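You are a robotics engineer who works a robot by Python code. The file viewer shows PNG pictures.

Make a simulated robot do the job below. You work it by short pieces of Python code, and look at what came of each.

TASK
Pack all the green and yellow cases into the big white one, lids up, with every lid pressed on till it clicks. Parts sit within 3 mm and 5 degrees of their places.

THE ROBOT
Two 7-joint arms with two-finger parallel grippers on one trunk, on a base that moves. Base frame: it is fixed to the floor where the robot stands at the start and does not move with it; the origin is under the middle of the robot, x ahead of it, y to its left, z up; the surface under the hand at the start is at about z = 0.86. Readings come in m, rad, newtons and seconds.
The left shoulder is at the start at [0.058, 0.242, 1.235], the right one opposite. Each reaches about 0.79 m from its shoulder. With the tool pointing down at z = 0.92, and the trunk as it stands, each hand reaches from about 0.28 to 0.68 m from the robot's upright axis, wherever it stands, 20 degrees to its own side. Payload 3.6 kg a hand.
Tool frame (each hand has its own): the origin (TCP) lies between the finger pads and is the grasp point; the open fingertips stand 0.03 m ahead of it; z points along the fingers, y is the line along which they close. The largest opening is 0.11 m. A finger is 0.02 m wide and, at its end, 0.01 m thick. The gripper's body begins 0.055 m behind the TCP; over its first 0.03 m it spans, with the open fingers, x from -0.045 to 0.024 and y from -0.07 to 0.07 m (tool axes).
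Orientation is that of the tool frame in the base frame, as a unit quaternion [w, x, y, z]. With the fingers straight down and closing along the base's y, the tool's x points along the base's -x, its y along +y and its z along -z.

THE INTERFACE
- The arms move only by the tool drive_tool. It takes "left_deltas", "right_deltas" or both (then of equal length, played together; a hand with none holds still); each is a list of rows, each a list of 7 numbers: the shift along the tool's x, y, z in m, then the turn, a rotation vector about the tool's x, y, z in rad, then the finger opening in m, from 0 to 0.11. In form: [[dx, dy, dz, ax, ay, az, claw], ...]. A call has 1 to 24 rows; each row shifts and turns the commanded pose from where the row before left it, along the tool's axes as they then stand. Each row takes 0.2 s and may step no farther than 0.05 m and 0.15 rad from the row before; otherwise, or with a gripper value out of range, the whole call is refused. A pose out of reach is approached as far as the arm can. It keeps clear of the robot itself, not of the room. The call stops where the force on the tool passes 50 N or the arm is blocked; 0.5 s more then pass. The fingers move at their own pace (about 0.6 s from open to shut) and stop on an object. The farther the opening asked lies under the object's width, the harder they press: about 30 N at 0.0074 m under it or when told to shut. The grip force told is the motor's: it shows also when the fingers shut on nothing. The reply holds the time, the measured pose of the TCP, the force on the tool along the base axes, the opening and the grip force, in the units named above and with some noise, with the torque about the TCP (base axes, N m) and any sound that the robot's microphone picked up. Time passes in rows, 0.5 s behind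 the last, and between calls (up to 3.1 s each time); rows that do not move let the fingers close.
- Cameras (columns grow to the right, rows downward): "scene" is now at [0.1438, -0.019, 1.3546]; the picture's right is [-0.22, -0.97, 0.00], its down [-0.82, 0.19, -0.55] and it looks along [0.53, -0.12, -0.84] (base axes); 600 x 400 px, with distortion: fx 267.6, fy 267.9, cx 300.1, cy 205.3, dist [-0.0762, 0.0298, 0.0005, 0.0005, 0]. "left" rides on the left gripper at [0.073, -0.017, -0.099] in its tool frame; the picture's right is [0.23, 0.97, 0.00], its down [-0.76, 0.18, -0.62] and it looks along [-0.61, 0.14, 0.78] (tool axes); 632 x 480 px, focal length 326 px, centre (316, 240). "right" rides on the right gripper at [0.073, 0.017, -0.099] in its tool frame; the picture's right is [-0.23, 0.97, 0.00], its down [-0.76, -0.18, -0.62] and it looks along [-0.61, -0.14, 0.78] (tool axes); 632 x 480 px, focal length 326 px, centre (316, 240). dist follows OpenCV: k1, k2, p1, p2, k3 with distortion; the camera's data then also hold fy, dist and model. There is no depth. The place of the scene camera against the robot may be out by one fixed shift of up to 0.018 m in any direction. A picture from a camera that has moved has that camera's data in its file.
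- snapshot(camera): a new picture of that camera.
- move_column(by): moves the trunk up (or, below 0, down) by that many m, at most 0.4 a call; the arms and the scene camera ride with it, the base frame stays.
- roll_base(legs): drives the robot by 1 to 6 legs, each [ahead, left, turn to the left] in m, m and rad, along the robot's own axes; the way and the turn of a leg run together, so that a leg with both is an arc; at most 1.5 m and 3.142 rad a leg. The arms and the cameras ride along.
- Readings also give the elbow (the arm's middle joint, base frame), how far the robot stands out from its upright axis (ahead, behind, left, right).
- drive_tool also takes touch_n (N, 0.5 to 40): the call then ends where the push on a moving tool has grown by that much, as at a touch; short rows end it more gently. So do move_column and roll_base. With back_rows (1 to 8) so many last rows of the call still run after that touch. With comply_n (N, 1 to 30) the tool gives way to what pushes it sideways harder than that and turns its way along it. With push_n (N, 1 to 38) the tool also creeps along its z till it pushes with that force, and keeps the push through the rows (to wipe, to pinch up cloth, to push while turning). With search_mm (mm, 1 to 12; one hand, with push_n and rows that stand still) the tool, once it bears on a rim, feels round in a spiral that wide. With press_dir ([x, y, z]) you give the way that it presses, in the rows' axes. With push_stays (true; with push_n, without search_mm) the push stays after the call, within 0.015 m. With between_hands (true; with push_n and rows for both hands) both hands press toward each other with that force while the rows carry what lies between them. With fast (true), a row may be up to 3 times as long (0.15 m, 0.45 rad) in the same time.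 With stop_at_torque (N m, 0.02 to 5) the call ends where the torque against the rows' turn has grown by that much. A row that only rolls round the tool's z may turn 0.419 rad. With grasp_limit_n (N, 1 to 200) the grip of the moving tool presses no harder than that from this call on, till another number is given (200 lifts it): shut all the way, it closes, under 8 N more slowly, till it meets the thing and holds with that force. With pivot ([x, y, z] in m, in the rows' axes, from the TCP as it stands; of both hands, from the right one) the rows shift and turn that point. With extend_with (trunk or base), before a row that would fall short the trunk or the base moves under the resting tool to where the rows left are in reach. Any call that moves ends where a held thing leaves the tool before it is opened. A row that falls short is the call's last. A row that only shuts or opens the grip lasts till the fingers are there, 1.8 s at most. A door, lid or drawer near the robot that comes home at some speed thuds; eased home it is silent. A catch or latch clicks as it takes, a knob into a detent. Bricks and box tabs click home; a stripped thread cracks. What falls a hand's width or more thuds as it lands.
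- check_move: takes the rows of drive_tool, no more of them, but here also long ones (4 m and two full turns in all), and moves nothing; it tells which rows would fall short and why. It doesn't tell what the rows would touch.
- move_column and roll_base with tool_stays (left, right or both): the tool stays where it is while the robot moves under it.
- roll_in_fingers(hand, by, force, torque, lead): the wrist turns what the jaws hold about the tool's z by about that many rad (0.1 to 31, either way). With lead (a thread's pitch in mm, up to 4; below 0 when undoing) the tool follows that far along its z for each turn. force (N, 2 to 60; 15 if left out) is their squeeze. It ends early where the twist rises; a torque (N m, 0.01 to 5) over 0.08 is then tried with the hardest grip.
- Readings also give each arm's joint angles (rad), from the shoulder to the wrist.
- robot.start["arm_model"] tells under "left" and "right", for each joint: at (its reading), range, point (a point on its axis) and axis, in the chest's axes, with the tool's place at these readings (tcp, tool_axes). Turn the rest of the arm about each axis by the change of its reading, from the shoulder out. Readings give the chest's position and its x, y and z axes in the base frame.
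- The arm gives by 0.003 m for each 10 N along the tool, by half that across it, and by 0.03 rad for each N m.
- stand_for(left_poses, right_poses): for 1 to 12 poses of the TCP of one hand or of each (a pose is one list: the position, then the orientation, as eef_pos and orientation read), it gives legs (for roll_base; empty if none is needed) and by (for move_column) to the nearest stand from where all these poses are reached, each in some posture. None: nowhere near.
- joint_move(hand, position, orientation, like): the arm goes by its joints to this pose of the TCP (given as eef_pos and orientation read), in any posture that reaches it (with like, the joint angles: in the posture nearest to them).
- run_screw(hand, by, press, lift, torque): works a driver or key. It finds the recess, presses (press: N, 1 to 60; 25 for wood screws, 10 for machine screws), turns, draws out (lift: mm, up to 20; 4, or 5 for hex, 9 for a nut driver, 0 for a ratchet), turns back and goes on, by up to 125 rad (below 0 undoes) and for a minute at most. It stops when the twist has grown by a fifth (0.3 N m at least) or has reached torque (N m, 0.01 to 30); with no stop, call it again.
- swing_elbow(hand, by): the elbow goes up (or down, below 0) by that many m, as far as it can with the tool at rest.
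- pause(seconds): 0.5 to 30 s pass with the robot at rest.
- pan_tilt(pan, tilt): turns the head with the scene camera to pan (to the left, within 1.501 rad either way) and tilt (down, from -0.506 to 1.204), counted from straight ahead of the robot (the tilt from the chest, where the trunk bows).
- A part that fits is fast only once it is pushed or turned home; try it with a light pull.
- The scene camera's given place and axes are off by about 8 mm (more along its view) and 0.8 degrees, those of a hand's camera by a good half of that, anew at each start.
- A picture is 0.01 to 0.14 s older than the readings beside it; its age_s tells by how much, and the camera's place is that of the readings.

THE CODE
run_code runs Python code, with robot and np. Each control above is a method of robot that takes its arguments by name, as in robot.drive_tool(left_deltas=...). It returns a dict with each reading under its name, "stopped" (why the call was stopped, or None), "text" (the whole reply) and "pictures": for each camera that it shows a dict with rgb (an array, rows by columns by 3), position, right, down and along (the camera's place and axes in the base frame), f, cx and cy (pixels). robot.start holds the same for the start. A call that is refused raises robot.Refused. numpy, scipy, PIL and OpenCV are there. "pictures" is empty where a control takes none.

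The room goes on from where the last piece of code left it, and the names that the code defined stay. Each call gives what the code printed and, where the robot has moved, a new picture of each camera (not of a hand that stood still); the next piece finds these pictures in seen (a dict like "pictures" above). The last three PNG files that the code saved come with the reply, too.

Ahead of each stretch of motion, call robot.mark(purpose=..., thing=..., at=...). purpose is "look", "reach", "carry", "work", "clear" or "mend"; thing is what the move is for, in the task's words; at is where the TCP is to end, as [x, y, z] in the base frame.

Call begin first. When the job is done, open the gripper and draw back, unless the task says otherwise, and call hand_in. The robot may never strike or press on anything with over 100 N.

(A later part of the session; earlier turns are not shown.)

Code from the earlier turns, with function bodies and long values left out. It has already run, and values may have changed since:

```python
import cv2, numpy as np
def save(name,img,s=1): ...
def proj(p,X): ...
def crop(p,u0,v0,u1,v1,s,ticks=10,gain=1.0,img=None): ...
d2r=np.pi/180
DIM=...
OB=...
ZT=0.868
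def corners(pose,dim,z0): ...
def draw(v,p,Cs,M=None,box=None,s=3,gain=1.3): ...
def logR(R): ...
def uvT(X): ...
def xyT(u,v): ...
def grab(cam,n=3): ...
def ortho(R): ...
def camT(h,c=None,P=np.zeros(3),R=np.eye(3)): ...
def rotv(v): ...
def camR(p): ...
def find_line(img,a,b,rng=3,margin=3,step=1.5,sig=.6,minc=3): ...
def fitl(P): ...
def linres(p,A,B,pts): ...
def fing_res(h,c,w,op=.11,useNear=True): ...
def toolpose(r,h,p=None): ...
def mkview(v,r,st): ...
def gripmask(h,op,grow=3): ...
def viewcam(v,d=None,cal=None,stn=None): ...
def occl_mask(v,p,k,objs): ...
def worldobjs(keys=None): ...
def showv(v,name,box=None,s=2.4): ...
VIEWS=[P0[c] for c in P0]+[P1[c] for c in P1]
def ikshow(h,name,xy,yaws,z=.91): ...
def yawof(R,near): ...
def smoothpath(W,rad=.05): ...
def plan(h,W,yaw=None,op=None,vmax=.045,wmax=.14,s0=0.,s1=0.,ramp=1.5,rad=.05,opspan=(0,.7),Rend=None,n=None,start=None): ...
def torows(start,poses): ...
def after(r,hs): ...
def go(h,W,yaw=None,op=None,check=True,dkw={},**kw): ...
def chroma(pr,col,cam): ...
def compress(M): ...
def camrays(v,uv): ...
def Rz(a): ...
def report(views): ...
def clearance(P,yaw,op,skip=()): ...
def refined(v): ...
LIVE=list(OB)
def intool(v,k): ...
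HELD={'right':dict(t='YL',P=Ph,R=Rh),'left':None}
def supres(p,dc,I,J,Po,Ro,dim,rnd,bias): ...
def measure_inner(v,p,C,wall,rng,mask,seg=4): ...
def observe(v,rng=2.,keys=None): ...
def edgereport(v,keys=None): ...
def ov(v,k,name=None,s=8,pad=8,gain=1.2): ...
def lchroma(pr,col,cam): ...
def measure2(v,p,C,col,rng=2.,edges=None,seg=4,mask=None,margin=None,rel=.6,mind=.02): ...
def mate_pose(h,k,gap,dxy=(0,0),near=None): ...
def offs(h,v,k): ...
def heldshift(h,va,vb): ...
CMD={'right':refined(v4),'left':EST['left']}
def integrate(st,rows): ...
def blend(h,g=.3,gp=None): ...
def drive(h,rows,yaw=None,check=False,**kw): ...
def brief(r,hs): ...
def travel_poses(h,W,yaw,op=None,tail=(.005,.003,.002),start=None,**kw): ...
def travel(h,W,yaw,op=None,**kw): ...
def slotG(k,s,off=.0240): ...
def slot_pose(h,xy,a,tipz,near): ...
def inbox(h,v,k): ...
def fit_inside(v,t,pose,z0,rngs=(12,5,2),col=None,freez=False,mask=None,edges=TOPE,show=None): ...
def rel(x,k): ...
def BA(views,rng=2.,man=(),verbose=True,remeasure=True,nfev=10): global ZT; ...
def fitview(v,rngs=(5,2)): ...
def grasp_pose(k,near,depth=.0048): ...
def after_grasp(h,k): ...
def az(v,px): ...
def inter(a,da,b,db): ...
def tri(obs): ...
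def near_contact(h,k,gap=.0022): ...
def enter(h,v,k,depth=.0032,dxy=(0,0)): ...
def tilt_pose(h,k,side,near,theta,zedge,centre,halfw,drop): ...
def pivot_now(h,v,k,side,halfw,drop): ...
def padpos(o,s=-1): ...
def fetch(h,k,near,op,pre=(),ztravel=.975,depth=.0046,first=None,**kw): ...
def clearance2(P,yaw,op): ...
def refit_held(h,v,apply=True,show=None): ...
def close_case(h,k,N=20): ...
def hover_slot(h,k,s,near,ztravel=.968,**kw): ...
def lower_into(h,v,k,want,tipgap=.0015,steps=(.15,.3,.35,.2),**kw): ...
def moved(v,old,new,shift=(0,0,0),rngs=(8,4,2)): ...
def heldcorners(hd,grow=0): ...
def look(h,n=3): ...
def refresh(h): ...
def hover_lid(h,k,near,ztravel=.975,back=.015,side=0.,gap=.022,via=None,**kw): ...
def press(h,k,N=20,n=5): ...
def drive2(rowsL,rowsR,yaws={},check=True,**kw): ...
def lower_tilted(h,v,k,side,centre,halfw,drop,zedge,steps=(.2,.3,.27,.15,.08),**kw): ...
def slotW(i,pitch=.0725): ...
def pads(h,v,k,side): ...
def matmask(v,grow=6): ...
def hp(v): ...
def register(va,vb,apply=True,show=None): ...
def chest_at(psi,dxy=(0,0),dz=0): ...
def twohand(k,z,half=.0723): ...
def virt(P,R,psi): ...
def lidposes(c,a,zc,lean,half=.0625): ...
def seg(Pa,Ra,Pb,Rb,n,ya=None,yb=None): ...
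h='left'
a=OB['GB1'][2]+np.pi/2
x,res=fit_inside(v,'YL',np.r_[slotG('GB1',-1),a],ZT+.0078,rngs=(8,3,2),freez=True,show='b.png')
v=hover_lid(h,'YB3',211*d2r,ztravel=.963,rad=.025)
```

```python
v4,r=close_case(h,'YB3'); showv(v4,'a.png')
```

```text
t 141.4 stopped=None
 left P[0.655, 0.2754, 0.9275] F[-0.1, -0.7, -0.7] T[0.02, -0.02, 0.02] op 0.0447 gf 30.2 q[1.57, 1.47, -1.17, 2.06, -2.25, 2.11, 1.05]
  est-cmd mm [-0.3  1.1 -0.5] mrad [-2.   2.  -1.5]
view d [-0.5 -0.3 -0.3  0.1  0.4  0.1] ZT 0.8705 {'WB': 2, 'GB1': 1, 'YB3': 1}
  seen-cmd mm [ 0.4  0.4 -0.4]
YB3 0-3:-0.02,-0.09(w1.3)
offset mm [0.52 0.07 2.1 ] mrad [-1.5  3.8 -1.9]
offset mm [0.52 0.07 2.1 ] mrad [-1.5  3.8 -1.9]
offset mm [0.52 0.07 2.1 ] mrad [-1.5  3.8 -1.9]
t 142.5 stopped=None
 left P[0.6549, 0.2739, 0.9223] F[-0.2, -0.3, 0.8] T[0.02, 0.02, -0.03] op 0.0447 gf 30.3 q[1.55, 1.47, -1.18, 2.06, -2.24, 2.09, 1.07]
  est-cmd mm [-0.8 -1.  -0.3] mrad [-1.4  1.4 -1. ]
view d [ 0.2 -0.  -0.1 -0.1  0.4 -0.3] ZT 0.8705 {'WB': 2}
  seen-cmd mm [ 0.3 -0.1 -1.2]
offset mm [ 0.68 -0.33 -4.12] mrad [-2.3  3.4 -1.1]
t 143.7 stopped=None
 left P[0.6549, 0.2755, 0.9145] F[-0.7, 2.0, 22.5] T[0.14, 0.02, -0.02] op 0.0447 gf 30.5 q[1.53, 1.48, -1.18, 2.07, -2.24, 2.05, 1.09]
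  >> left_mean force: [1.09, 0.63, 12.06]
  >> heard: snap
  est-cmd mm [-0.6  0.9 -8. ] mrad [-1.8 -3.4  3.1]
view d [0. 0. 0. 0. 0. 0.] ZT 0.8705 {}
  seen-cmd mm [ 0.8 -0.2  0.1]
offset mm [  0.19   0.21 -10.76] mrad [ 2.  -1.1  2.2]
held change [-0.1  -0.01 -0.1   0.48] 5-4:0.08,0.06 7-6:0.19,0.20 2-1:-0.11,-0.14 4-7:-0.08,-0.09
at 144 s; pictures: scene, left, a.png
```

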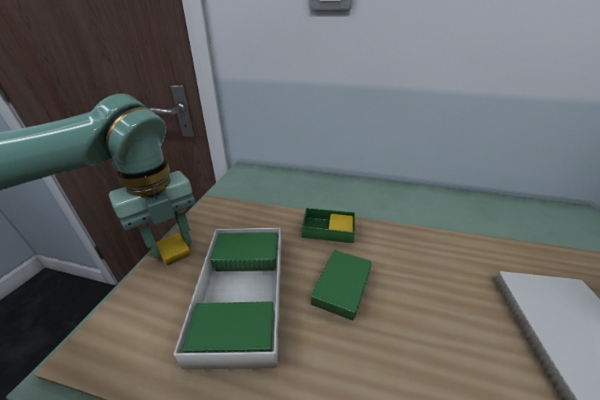

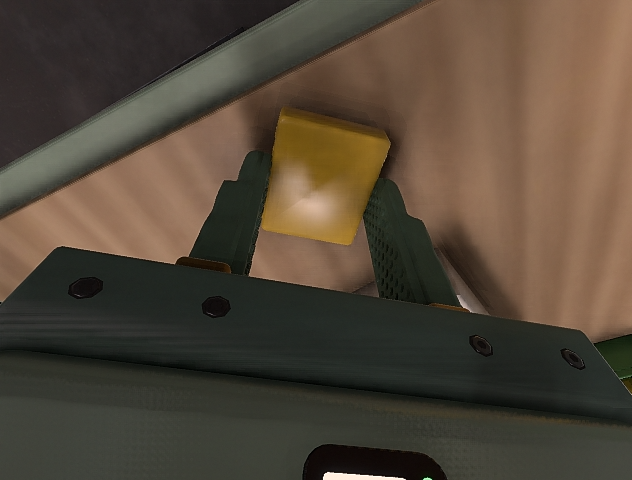

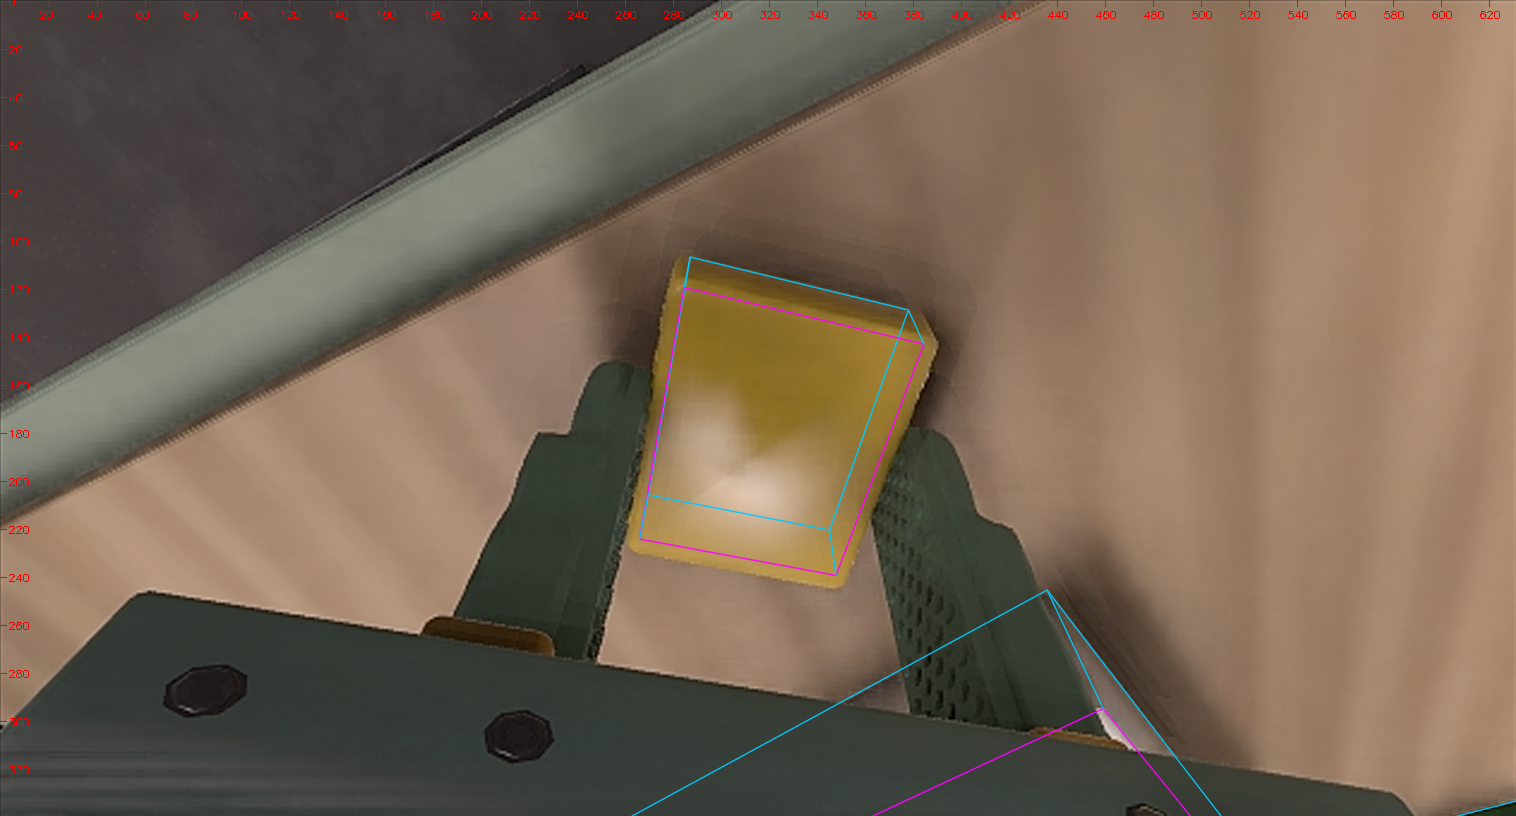

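```python
LIVE.remove('YB3'); HELD[h]['fixed']=True
v=hover_slot(h,'GB1',1,163*d2r,ztravel=.975); showv(v,'a.png'); refit_held(h,v,False)
```

```text
11 rows
t 146.2 stopped=None
 left P[0.6915, 0.0018, 0.9443] F[0.7, 0.0, -0.3] T[0.01, 0.02, -0.02] op 0.0447 gf 30.1 q[1.8, 0.58, -1.35, 1.34, -2.43, 2.21, 0.31]
  est-cmd mm [ 0.2 -0.1 -1.1] mrad [ 2.  -0.3  3.4]
view d [ 0.7 -0.   0.5 -0.2  0.6  0.8] ZT 0.8705 {'WB': 2, 'GB1': 4, 'GL1': 2}
  seen-cmd mm [ 1.2  0.6 -0.6]
GB1 10-11:-0.64,0.23(w2.4) 6-5:-0.03,0.14(w5.1) 2-6:-0.09,0.00(w4.0) 3-2:-0.06,-0.02(w1.9)
in GB1 [25.18 -0.85 35.56] yaw mrad 3.3 tilt [ 1.8 -8. ] tip over rim 16.3
held change [-0.07 -0.03 -0.51  0.32] 5-4:0.01,0.01 7-6:0.12,0.06 2-1:-0.00,-0.08 4-7:-0.13,-0.00
at 146 s; pictures: scene, left, a.png
```

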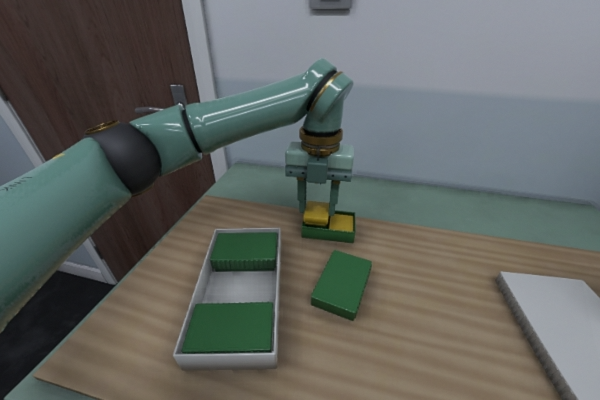

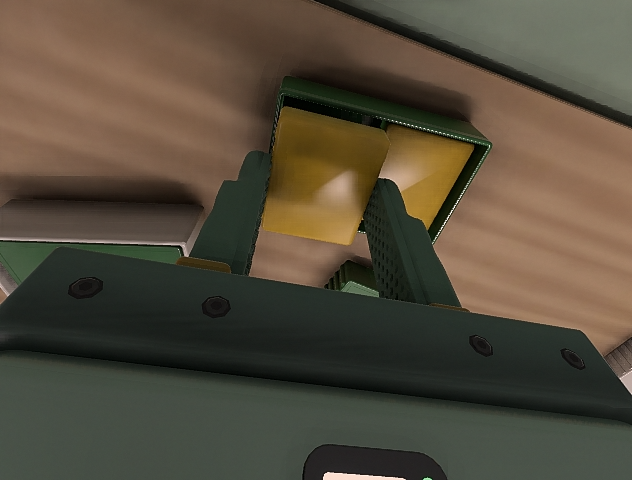

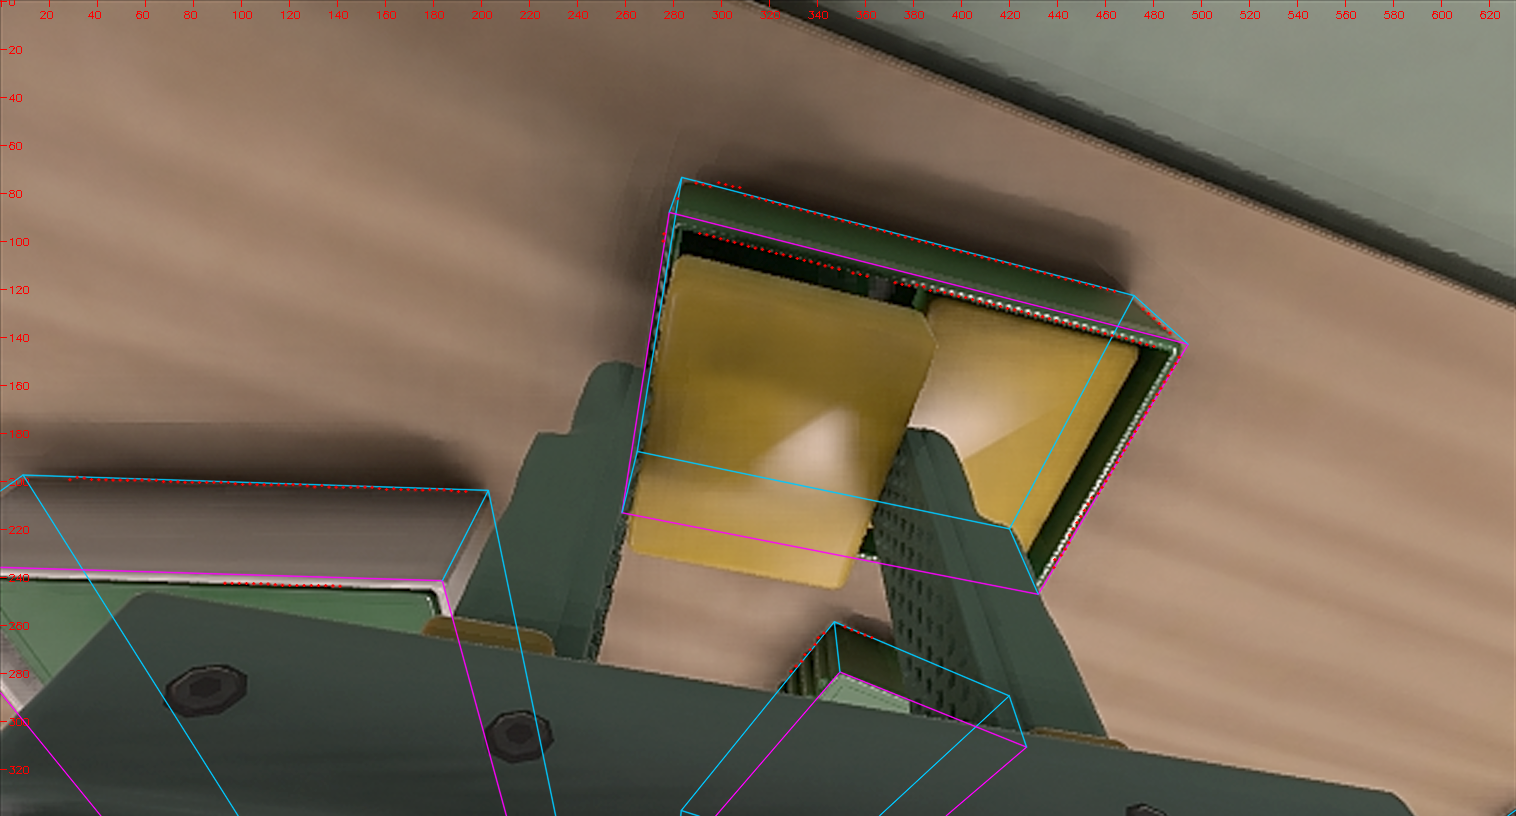

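```python
blend(h,.3,1.); r=lower_into(h,v,'GB1',(.0239,0),tipgap=.0033,grasp_limit_n=3)
v=look(h); fitview(v,(4,2)); edgereport(v,['GB1']); q,a=inbox(h,v,'GB1'); save('a.png',crop(v,220,50,540,300,3.2))
```

```text
in GB1 [25.18 -0.85 35.56] yaw mrad 3.3 tilt [ 1.8 -8. ] tip over rim 16.3
t 147.5 stopped=None
 left P[0.6909, 0.0008, 0.9333] F[0.4, -0.1, -0.6] T[0.01, -0.03, -0.02] op 0.0454 gf 4.9 q[1.77, 0.58, -1.34, 1.35, -2.43, 2.19, 0.33]
  est-cmd mm [-0.5 -0.7  1.8] mrad [0.7 0.  1.7]
view d [ 0.2 -0.2 -0.1 -0.2  0.4 -0.3] ZT 0.8705 {'WB': 1, 'GB1': 5, 'GL1': 2}
  seen-cmd mm [-0.4  0.1  0.5]
GB1 10-11:-0.17,-0.84(w4.7) 6-5:0.01,0.16(w5.2) 2-6:-0.19,-0.07(w4.2) 3-2:-0.16,-0.21(w1.7) 4-7:0.59,0.15(w1.3)
in GB1 [23.63  0.6  23.59] yaw mrad 3.1 tilt [ 2.7 -8.1] tip over rim 4.3
at 148 s; pictures: scene, left, a.png
```

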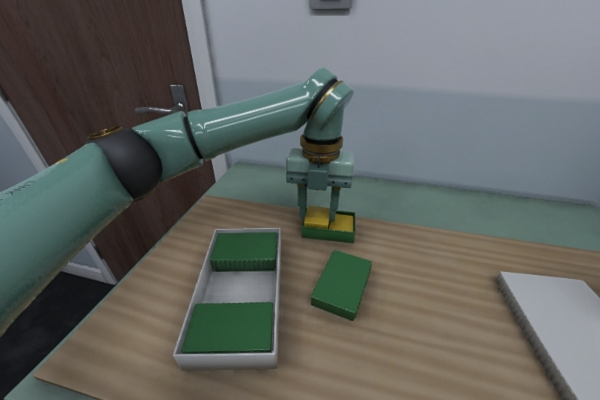

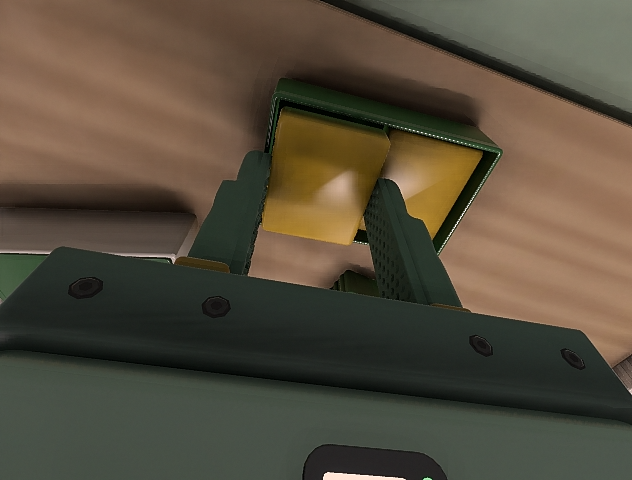

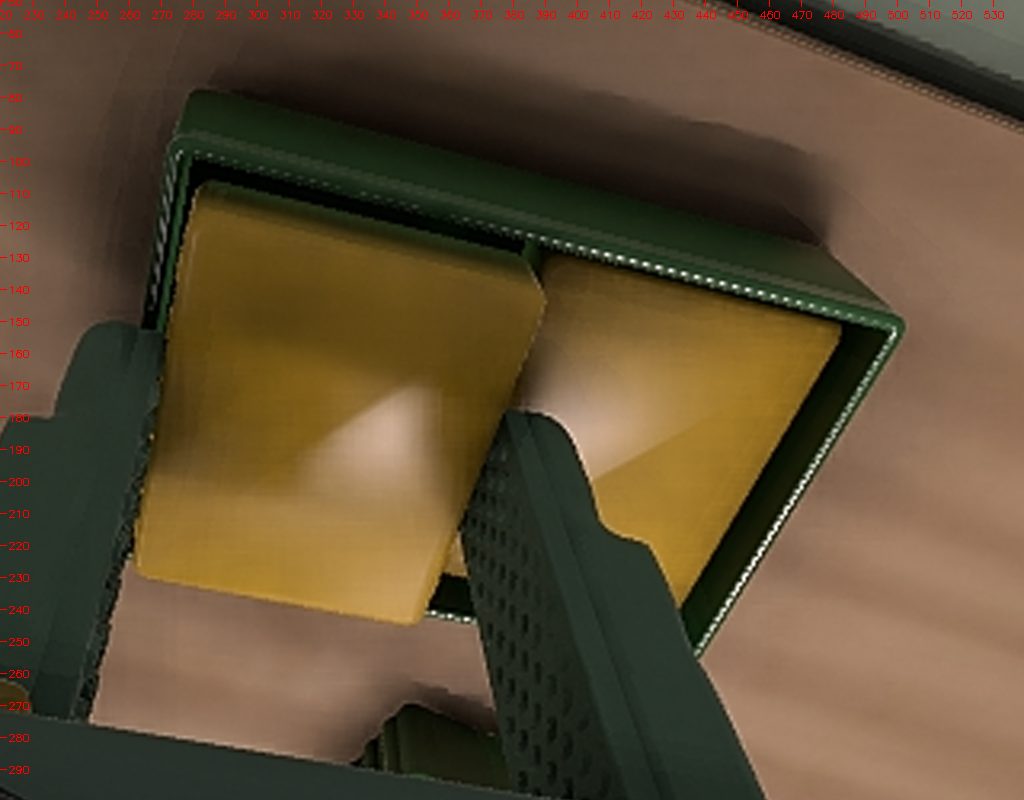

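```python
robot.mark(purpose='clear',thing='yellow case',at=(CMD[h][0]-[0,0,.0015]).tolist())
r=drive(h,[[0,-.0003,.0015,0,0,0,0.],[0,0,0,0,0,0,.056]]); HELD[h]=None
v=look(h); fitview(v,(4,2)); edgereport(v,['GB1'])
a=OB['GB1'][2]+np.pi/2
for s in(1,-1):
    x,res=fit_inside(v,'YL',np.r_[slotG('GB1',s),a],ZT+.0083,rngs=(6,3,2),freez=True); print(s,rel(x,'GB1'),round((x[3]-ZT)*1000,1),res)
save('a.png',crop(v,220,50,540,300,3.2))
```

```text
t 148.3 stopped=None
 left P[0.6908, 0.001, 0.9319] F[0.7, -0.6, -0.6] T[-0.01, 0.01, 0.0] op 0.0565 gf 0.2 q[1.77, 0.58, -1.34, 1.35, -2.43, 2.18, 0.33]
  est-cmd mm [-0.5 -0.6  1.4] mrad [0.8 2.  1.2]
view d [ 0.5 -0.1  0.1 -0.1  0.7 -0.7] ZT 0.8705 {'WB': 1, 'GB1': 6, 'GL1': 2}
  seen-cmd mm [0.5 0.2 0.1]
GB1 10-11:-0.43,0.00(w4.0) 6-5:0.00,0.15(w5.2) 5-4:-0.51,0.26(w3.6) 2-6:-0.09,-0.03(w4.1) 3-2:-0.04,-0.07(w1.9) 4-7:-0.12,0.49(w2.8)
1 (array([24.4,  0.2]), np.float64(-0.0)) 8.7 [-0.13  0.   -0.1  -0.01 -0.05  0.08  0.24 -0.18]
-1 (array([-23.6,  -0.3]), np.float64(-1.6)) 8.3 [-0.15  0.16  0.28 -0.29]
at 148 s; pictures: scene, left, a.png
```

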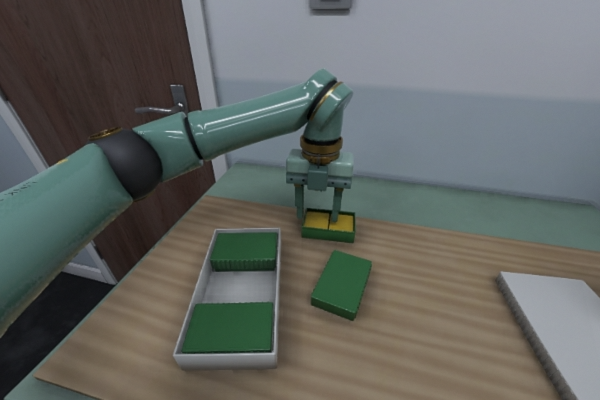

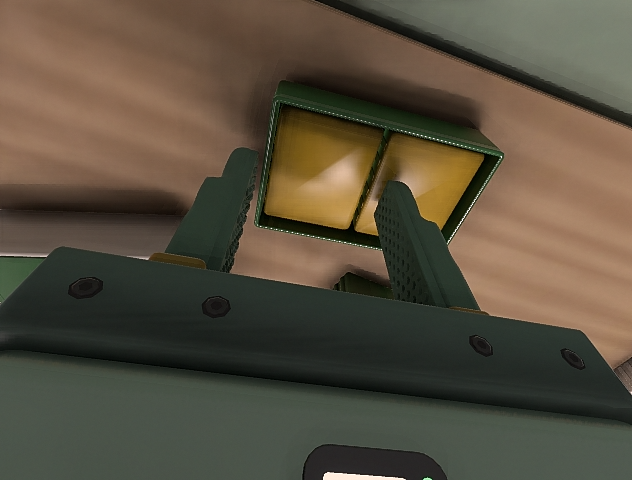

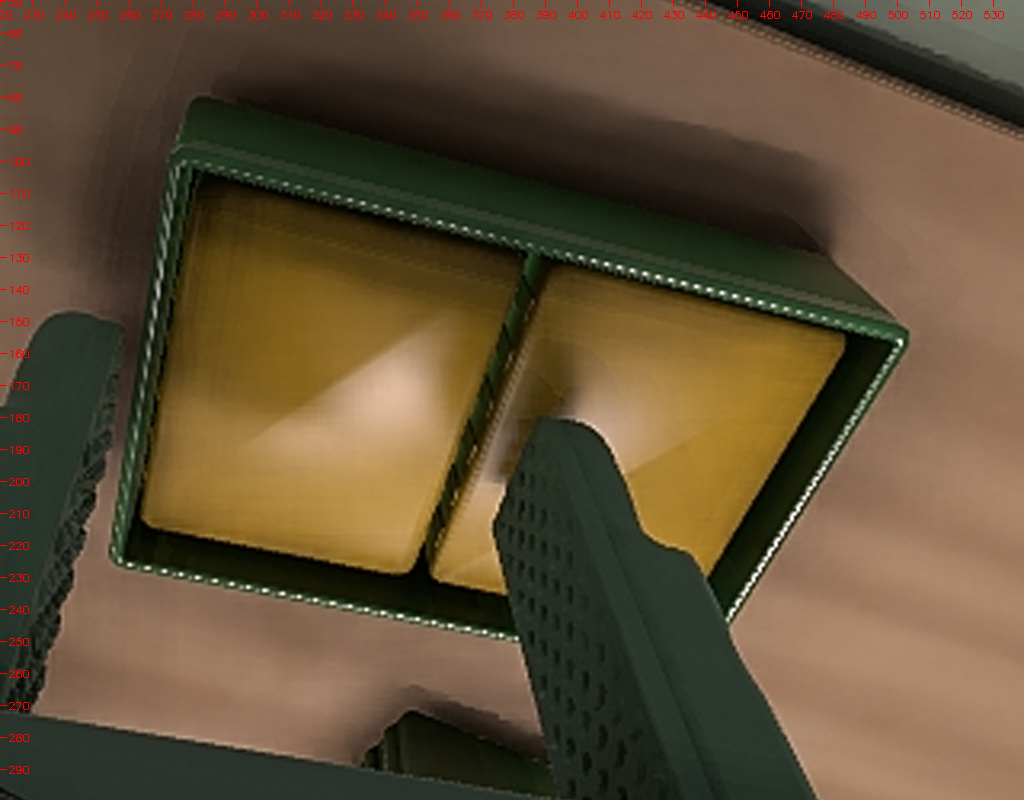

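```python
v=fetch(h,'GL1',148*d2r,.082,depth=.0056,ztravel=.958,rad=.025); showv(v,'a.png')
# preview of the hover view
for back,side,gap in((.009,.02,.017),(.010,.028,.014)):
    Pc,Rt=mate_pose(h,'GB1',gap,near=253*d2r); Ph=Pc-Rt[:,0]*back-Rt[:,1]*side
    print(np.round(proj(camT(h,None,Ph,Rt),corners(OB['GB1'],DIM['GB'],ZT))).tolist())
print(np.round(proj(camT(h),heldcorners(HELD[h]))).tolist())
```

```text
[ 0.5456 -0.0134  0.9157] 148.1 [('GL1', np.float64(7.9))]
9 rows
t 151.5 stopped=None
 left P[0.5453, -0.0129, 0.9159] F[-0.3, 0.7, 1.7] T[-0.06, 0.02, 0.01] op 0.0690 gf 29.1 q[1.7, 0.54, -1.33, 1.82, -2.41, 2.21, 0.55]
  est-cmd mm [-0.3  0.5  0.2] mrad [ 3.6  5.2 -2. ]
view d [ 0.4 -0.2 -0.1  0.1  1.2  0.4] ZT 0.8705 {'WB': 2, 'GL1g': 4}
  seen-cmd mm [0.3 0.7 1. ]
in hand [-0.21  0.47 46.32] [ 0.7  6.1 -2.7] grip depth 4.5
GL1g 5-4:0.45,0.46(w1.7) 0-3:0.08,-0.04(w5.2) 7-6:-0.00,0.47(w1.9) 6-5:0.02,0.08(w4.4)
[[323.0, 9.0], [286.0, 190.0], [378.0, 208.0], [446.0, 45.0], [324.0, 14.0], [283.0, 213.0], [384.0, 233.0], [466.0, 55.0]]
[[340.0, 12.0], [298.0, 194.0], [390.0, 212.0], [464.0, 48.0], [344.0, 18.0], [297.0, 217.0], [398.0, 237.0], [487.0, 58.0]]
[[352.0, 259.0], [431.0, 67.0], [266.0, 22.0], [241.0, 240.0], [356.0, 285.0], [447.0, 80.0], [259.0, 29.0], [234.0, 265.0]]
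at 151 s; pictures: scene, left, a.png
```

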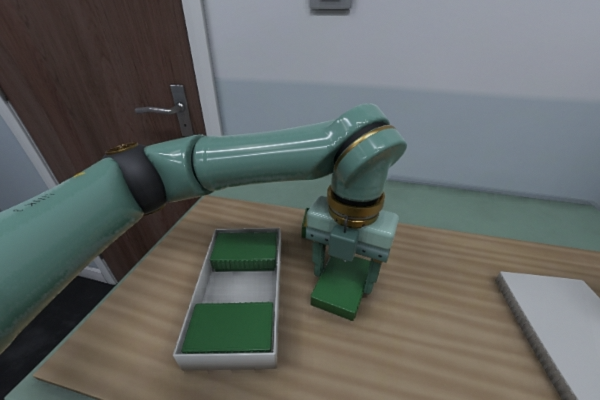

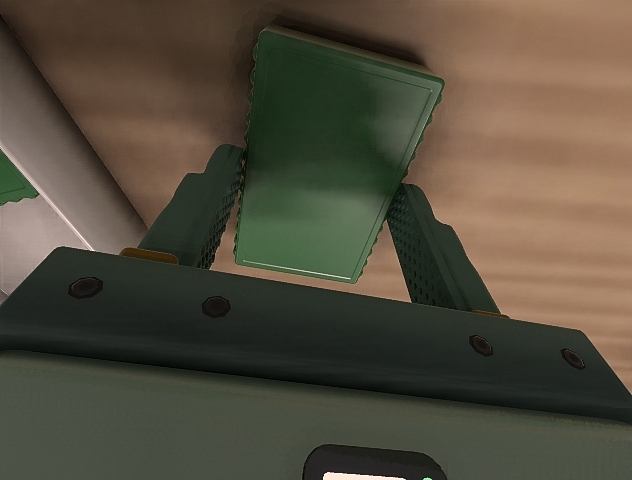

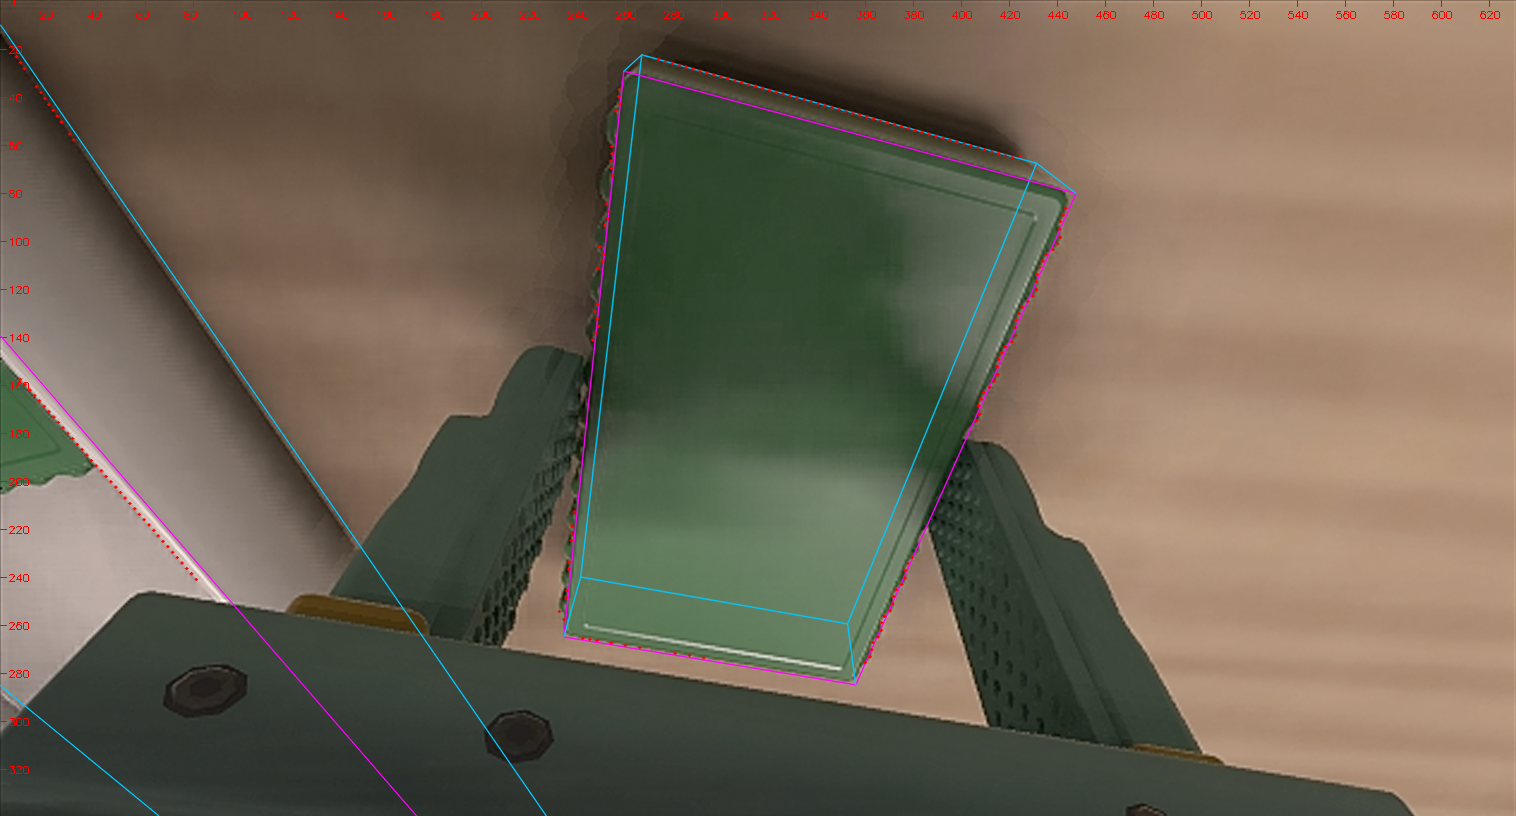

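```python
v=hover_lid(h,'GB1',253*d2r,ztravel=.969,back=.008,side=.026,gap=.016,rad=.02); showv(v,'a.png')
```

```text
17 rows
t 155.1 stopped=None
 left P[0.6548, -0.0236, 0.9597] F[-0.3, -0.8, -0.1] T[0.0, -0.02, 0.0] op 0.0690 gf 29.8 q[1.82, 0.52, -1.33, 1.4, -2.44, 2.27, 1.96]
  est-cmd mm [-2.3 -2.5 -0.8] mrad [ 1.2 -1.6 -2. ]
view d [ 0.4 -0.2  0.1  0.5  1.   0.5] ZT 0.8705 {'GB1': 5}
  seen-cmd mm [-0.6 -0.1 -0.1]
held change [ 0.03 -0.18  0.43  1.04] 2-1:-0.03,0.01 1-5:-0.23,0.03 5-4:0.04,0.10 7-6:0.24,0.17 4-7:-0.11,-0.06
GB1 3-7:0.46,0.27(w2.2) 0-3:-0.02,-0.19(w4.6) 7-6:-0.01,-0.09(w4.6) 1-0:-0.02,-0.31(w2.2) 11-8:-0.07,0.78(w2.9)
offset mm [ 8.8  26.71 15.78] mrad [ 1.2 -7.1 -2.6]
at 155 s; pictures: scene, left, a.png
```

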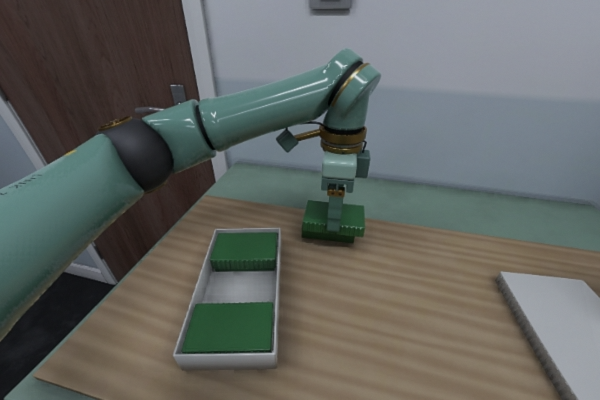

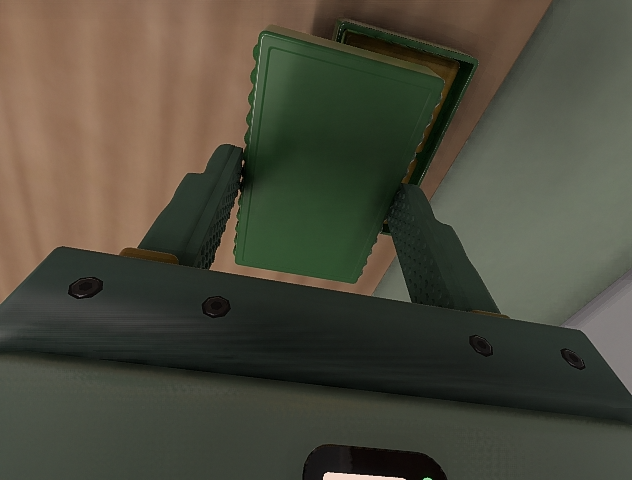

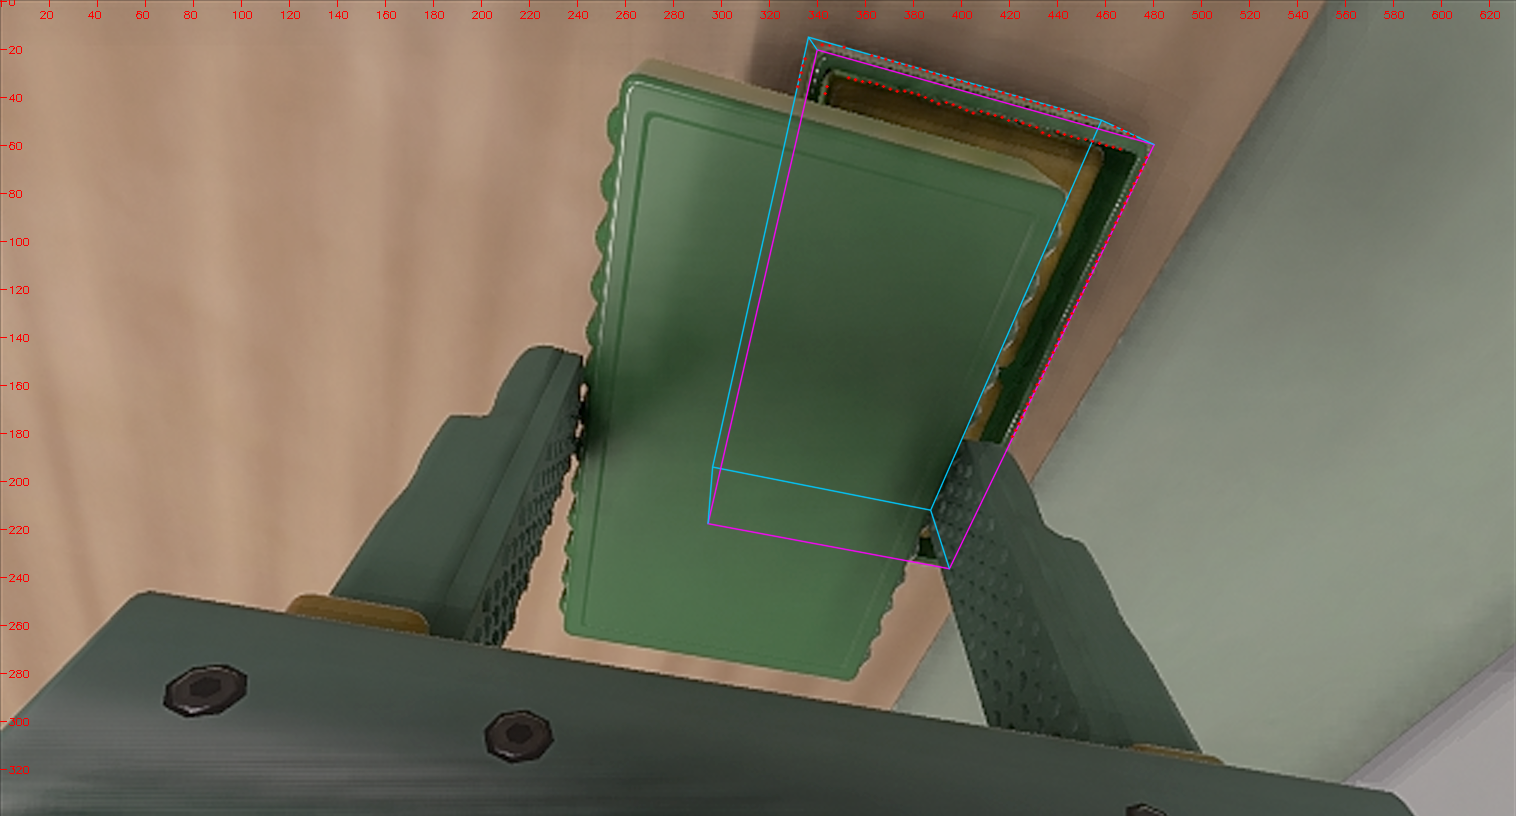

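```python
v2=near_contact(h,'GB1'); showv(v2,'a.png'); d0=v2['d'].copy()
register(v,v2,apply=True,show='b.png'); offs(h,v2,'GB1')
p=viewcam(v2); save('c.png',draw(v2,p,[corners(OB['GB1'],DIM['GB'],ZT)],None,(240,5,460,100),6))
```

```text
t 156.4 stopped=None
 left P[0.6836, -0.0225, 0.9457] F[-0.6, 0.1, 0.6] T[-0.02, 0.01, -0.02] op 0.0690 gf 29.9 q[1.8, 0.51, -1.33, 1.28, -2.44, 2.22, 1.89]
  est-cmd mm [-1.1 -1.6 -1. ] mrad [-2.3 -1.5  1.6]
view d [0. 0. 0. 0. 0. 0.] ZT 0.8705 {}
  seen-cmd mm [-0.7 -0.8 -0.2]
offset mm [1.3  0.15 1.74] mrad [-0.5  2.2  2.7]
n 40392 cost 10727 -> 7520 d [ 1.61  0.12 -1.23  0.27  1.23  0.98] sd [0.37 0.28 0.14 0.04 0.03 0.02]
offset mm [-0.02  0.27  2.73] mrad [-1.1  0.7  1.5]
at 156 s; pictures: scene, left, a.png, b.png, c.png
```

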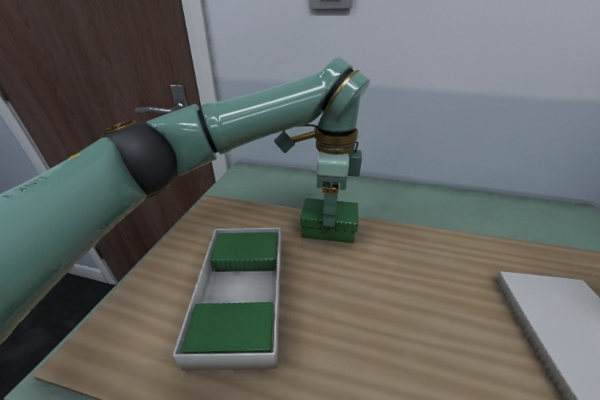

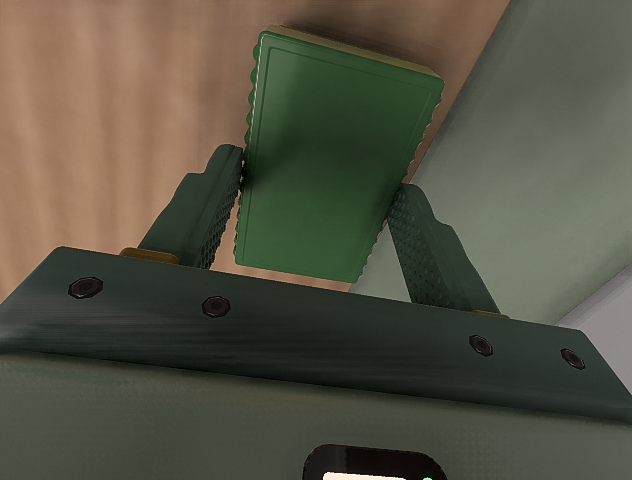

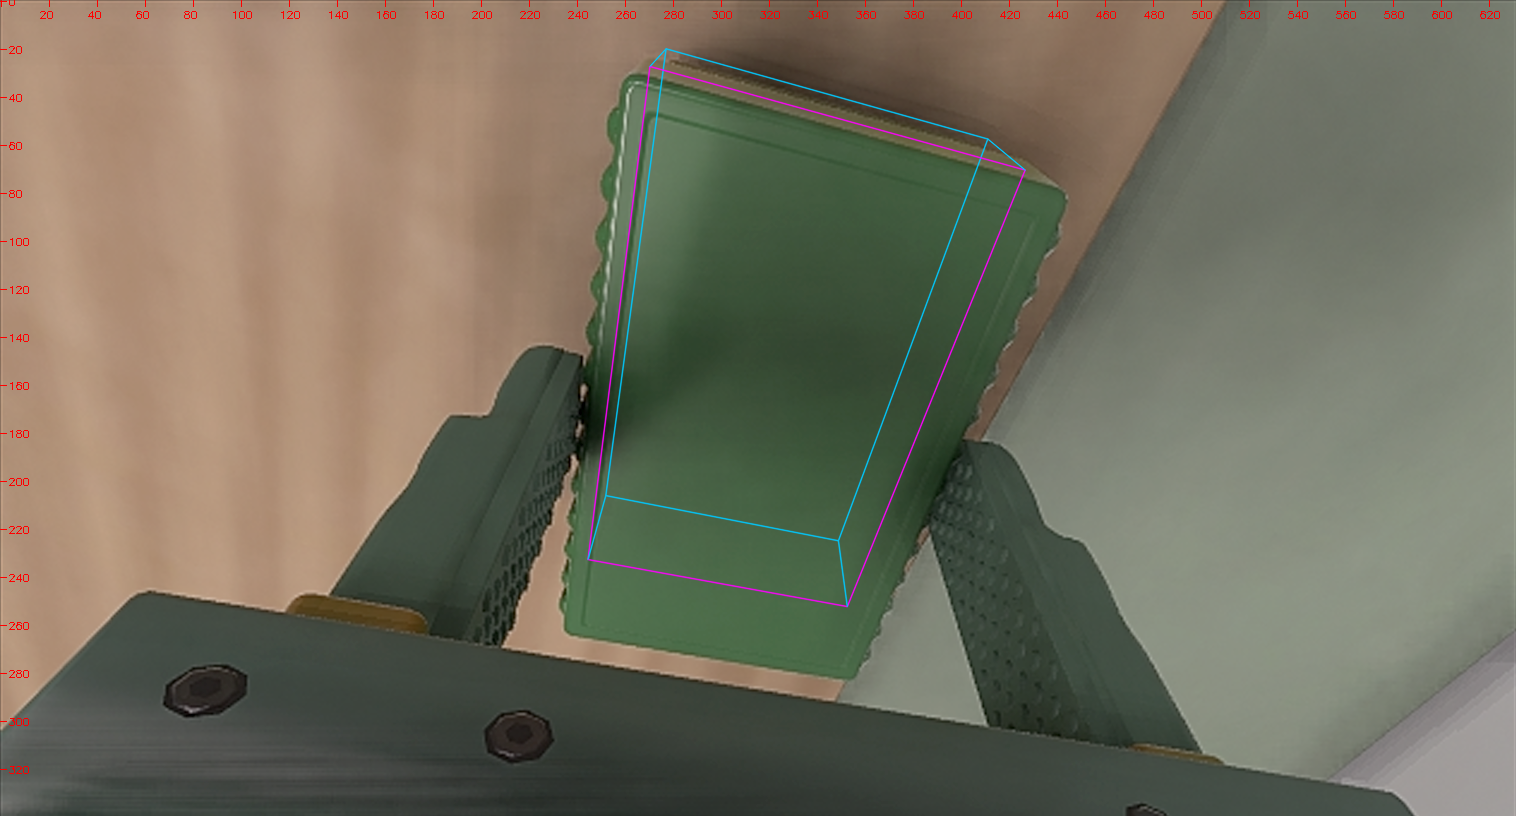

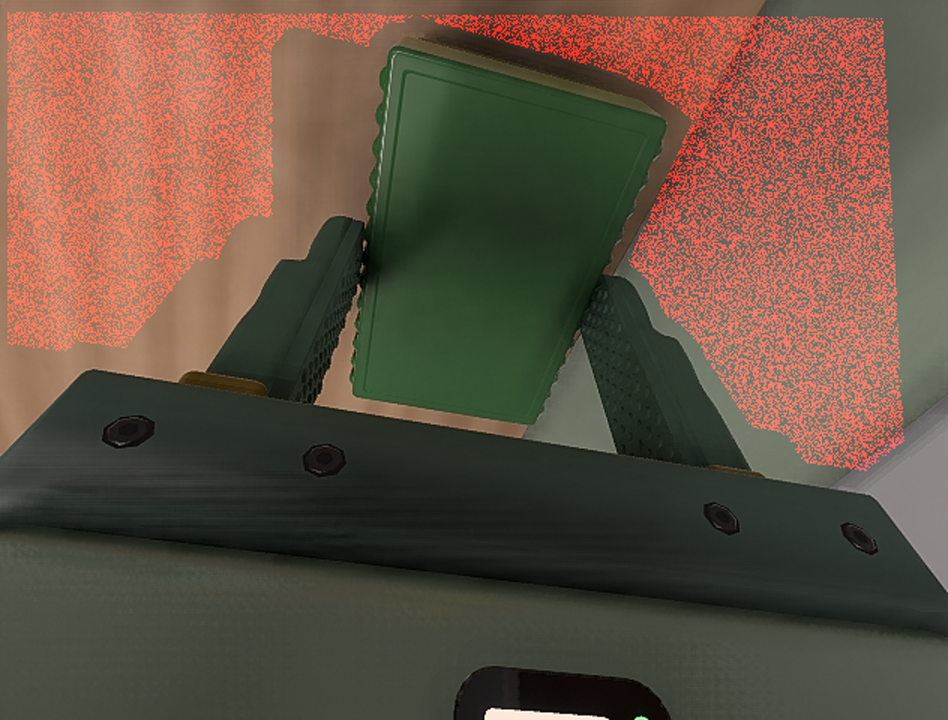

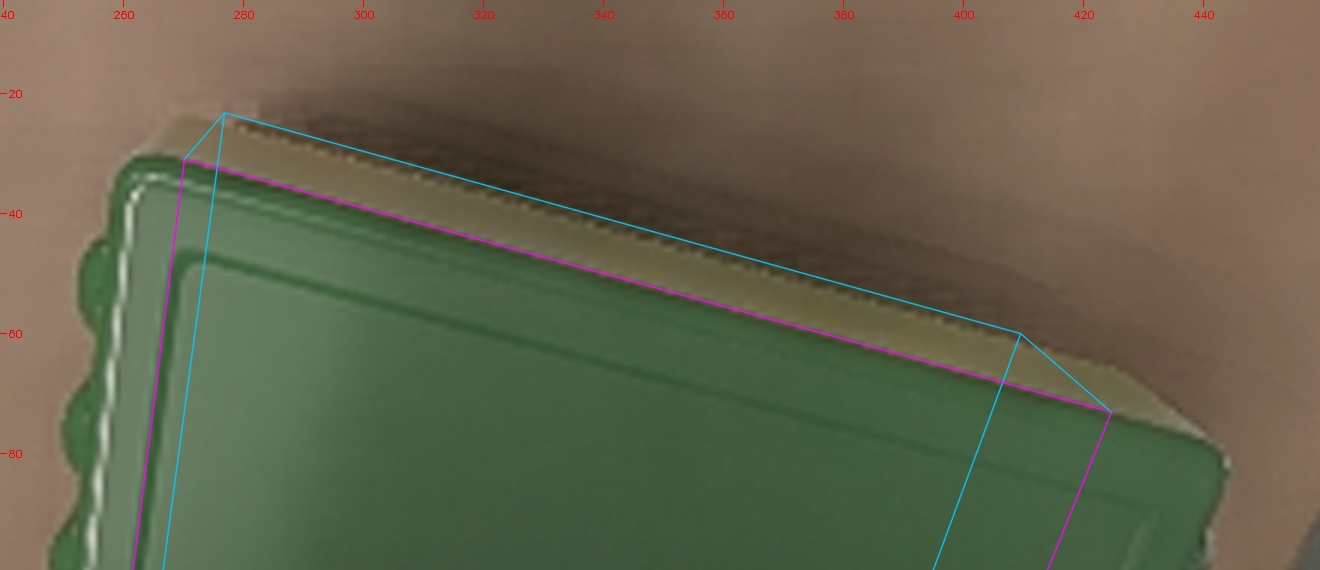

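```python
VIEWS[:]=[u for u in VIEWS if u['obs'] or u['cam']=='scene']
v3,r=enter(h,v2,'GB1',dxy=(.0002,.0001))
if abs(r[h+'_contact_force'][2])<3:
    v4,r=press(h,'GB1',22,7)
VIEWS[:]=[u for u in VIEWS if u['obs'] or u['cam']=='scene']
```

```text
offset mm [-0.02  0.27  2.73] mrad [-1.1  0.7  1.5]
t 157.6 stopped=None
 left P[0.6843, -0.0227, 0.9434] F[0.2, 2.4, 6.7] T[-0.29, 0.13, 0.01] op 0.0690 gf 30.1 q[1.78, 0.52, -1.32, 1.29, -2.44, 2.2, 1.9]
  est-cmd mm [-0.5 -1.4  2.9] mrad [-12.4   3.4  -1.6]
view d [0. 0. 0. 0. 0. 0.] ZT 0.8705 {}
  seen-cmd mm [ 0.6 -0.2  2.4]
offset mm [ 1.23 -1.24 -0.76] mrad [ 0.4 14.3  1.2]
at 158 s; pictures: scene, left
```

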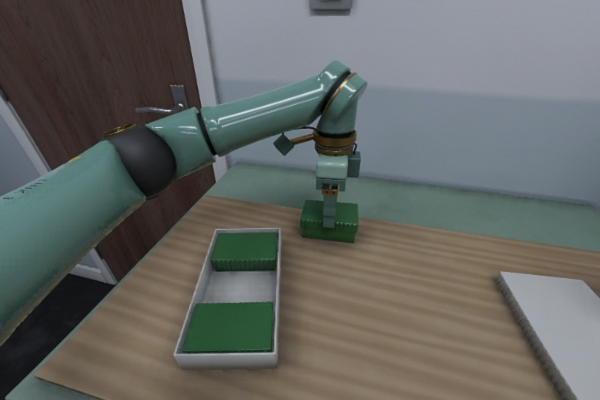

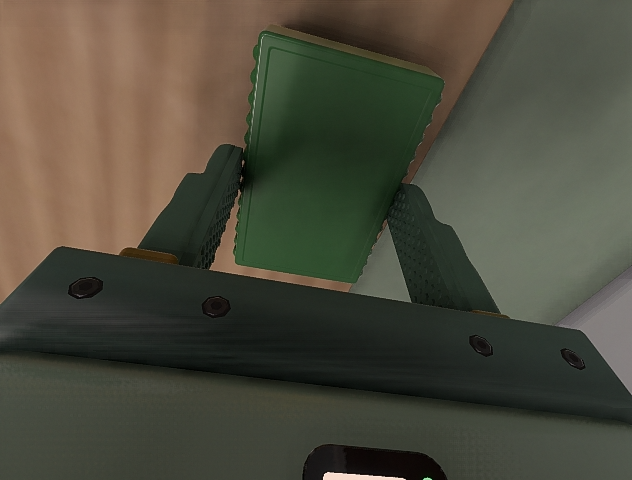

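```python
register(v,v3,apply=True); offs(h,v3,'GB1'); refit_held(h,v3,False,'a.png')
print(np.round(HELD[h]['P']*1000,2),np.round(logR(HELD[h]['R']@np.diag([-1.,1,-1]))*1000,1))
print(DIM['GL'],DIM['GB']); 
for u in VIEWS[-4:]: print(u['cam'],np.round(u['d']*1000,1),list(u['obs']))
```

```text
n 40651 cost 14220 -> 7998 d [-1.21  0.02 -0.52 -0.42  1.75  0.28] sd [0.35 0.26 0.14 0.03 0.03 0.02]
offset mm [-0.26 -0.34 -0.45] mrad [ 0.7 15.4  0.7]
held change [ 0.04 -0.21  1.5  -0.08] 2-1:0.06,0.01 1-5:-0.24,0.05 5-4:1.24,0.22 7-6:0.18,0.16 4-7:-0.01,0.06
[-0.2   0.41 46.32] [ 0.7  6.1 -2.7]
[0.10653818835538142, 0.06636432880943367, 0.020821584990557272] [0.10096884749844509, 0.06421030003585192, 0.02771828152375095]
left [ 0.1 -0.2 -0.1 -0.3  0.2 -0.3] ['WB', 'GB1', 'GL1']
left [ 0.5 -0.1  0.1 -0.1  0.6 -0.8] ['WB', 'GB1', 'GL1']
left [ 0.4 -0.2 -0.1  0.1  1.2  0.4] ['WB', 'GL1g']
left [ 0.4 -0.2  0.1  0.5  1.   0.5] ['GB1']
at 158 s; pictures: a.png
```

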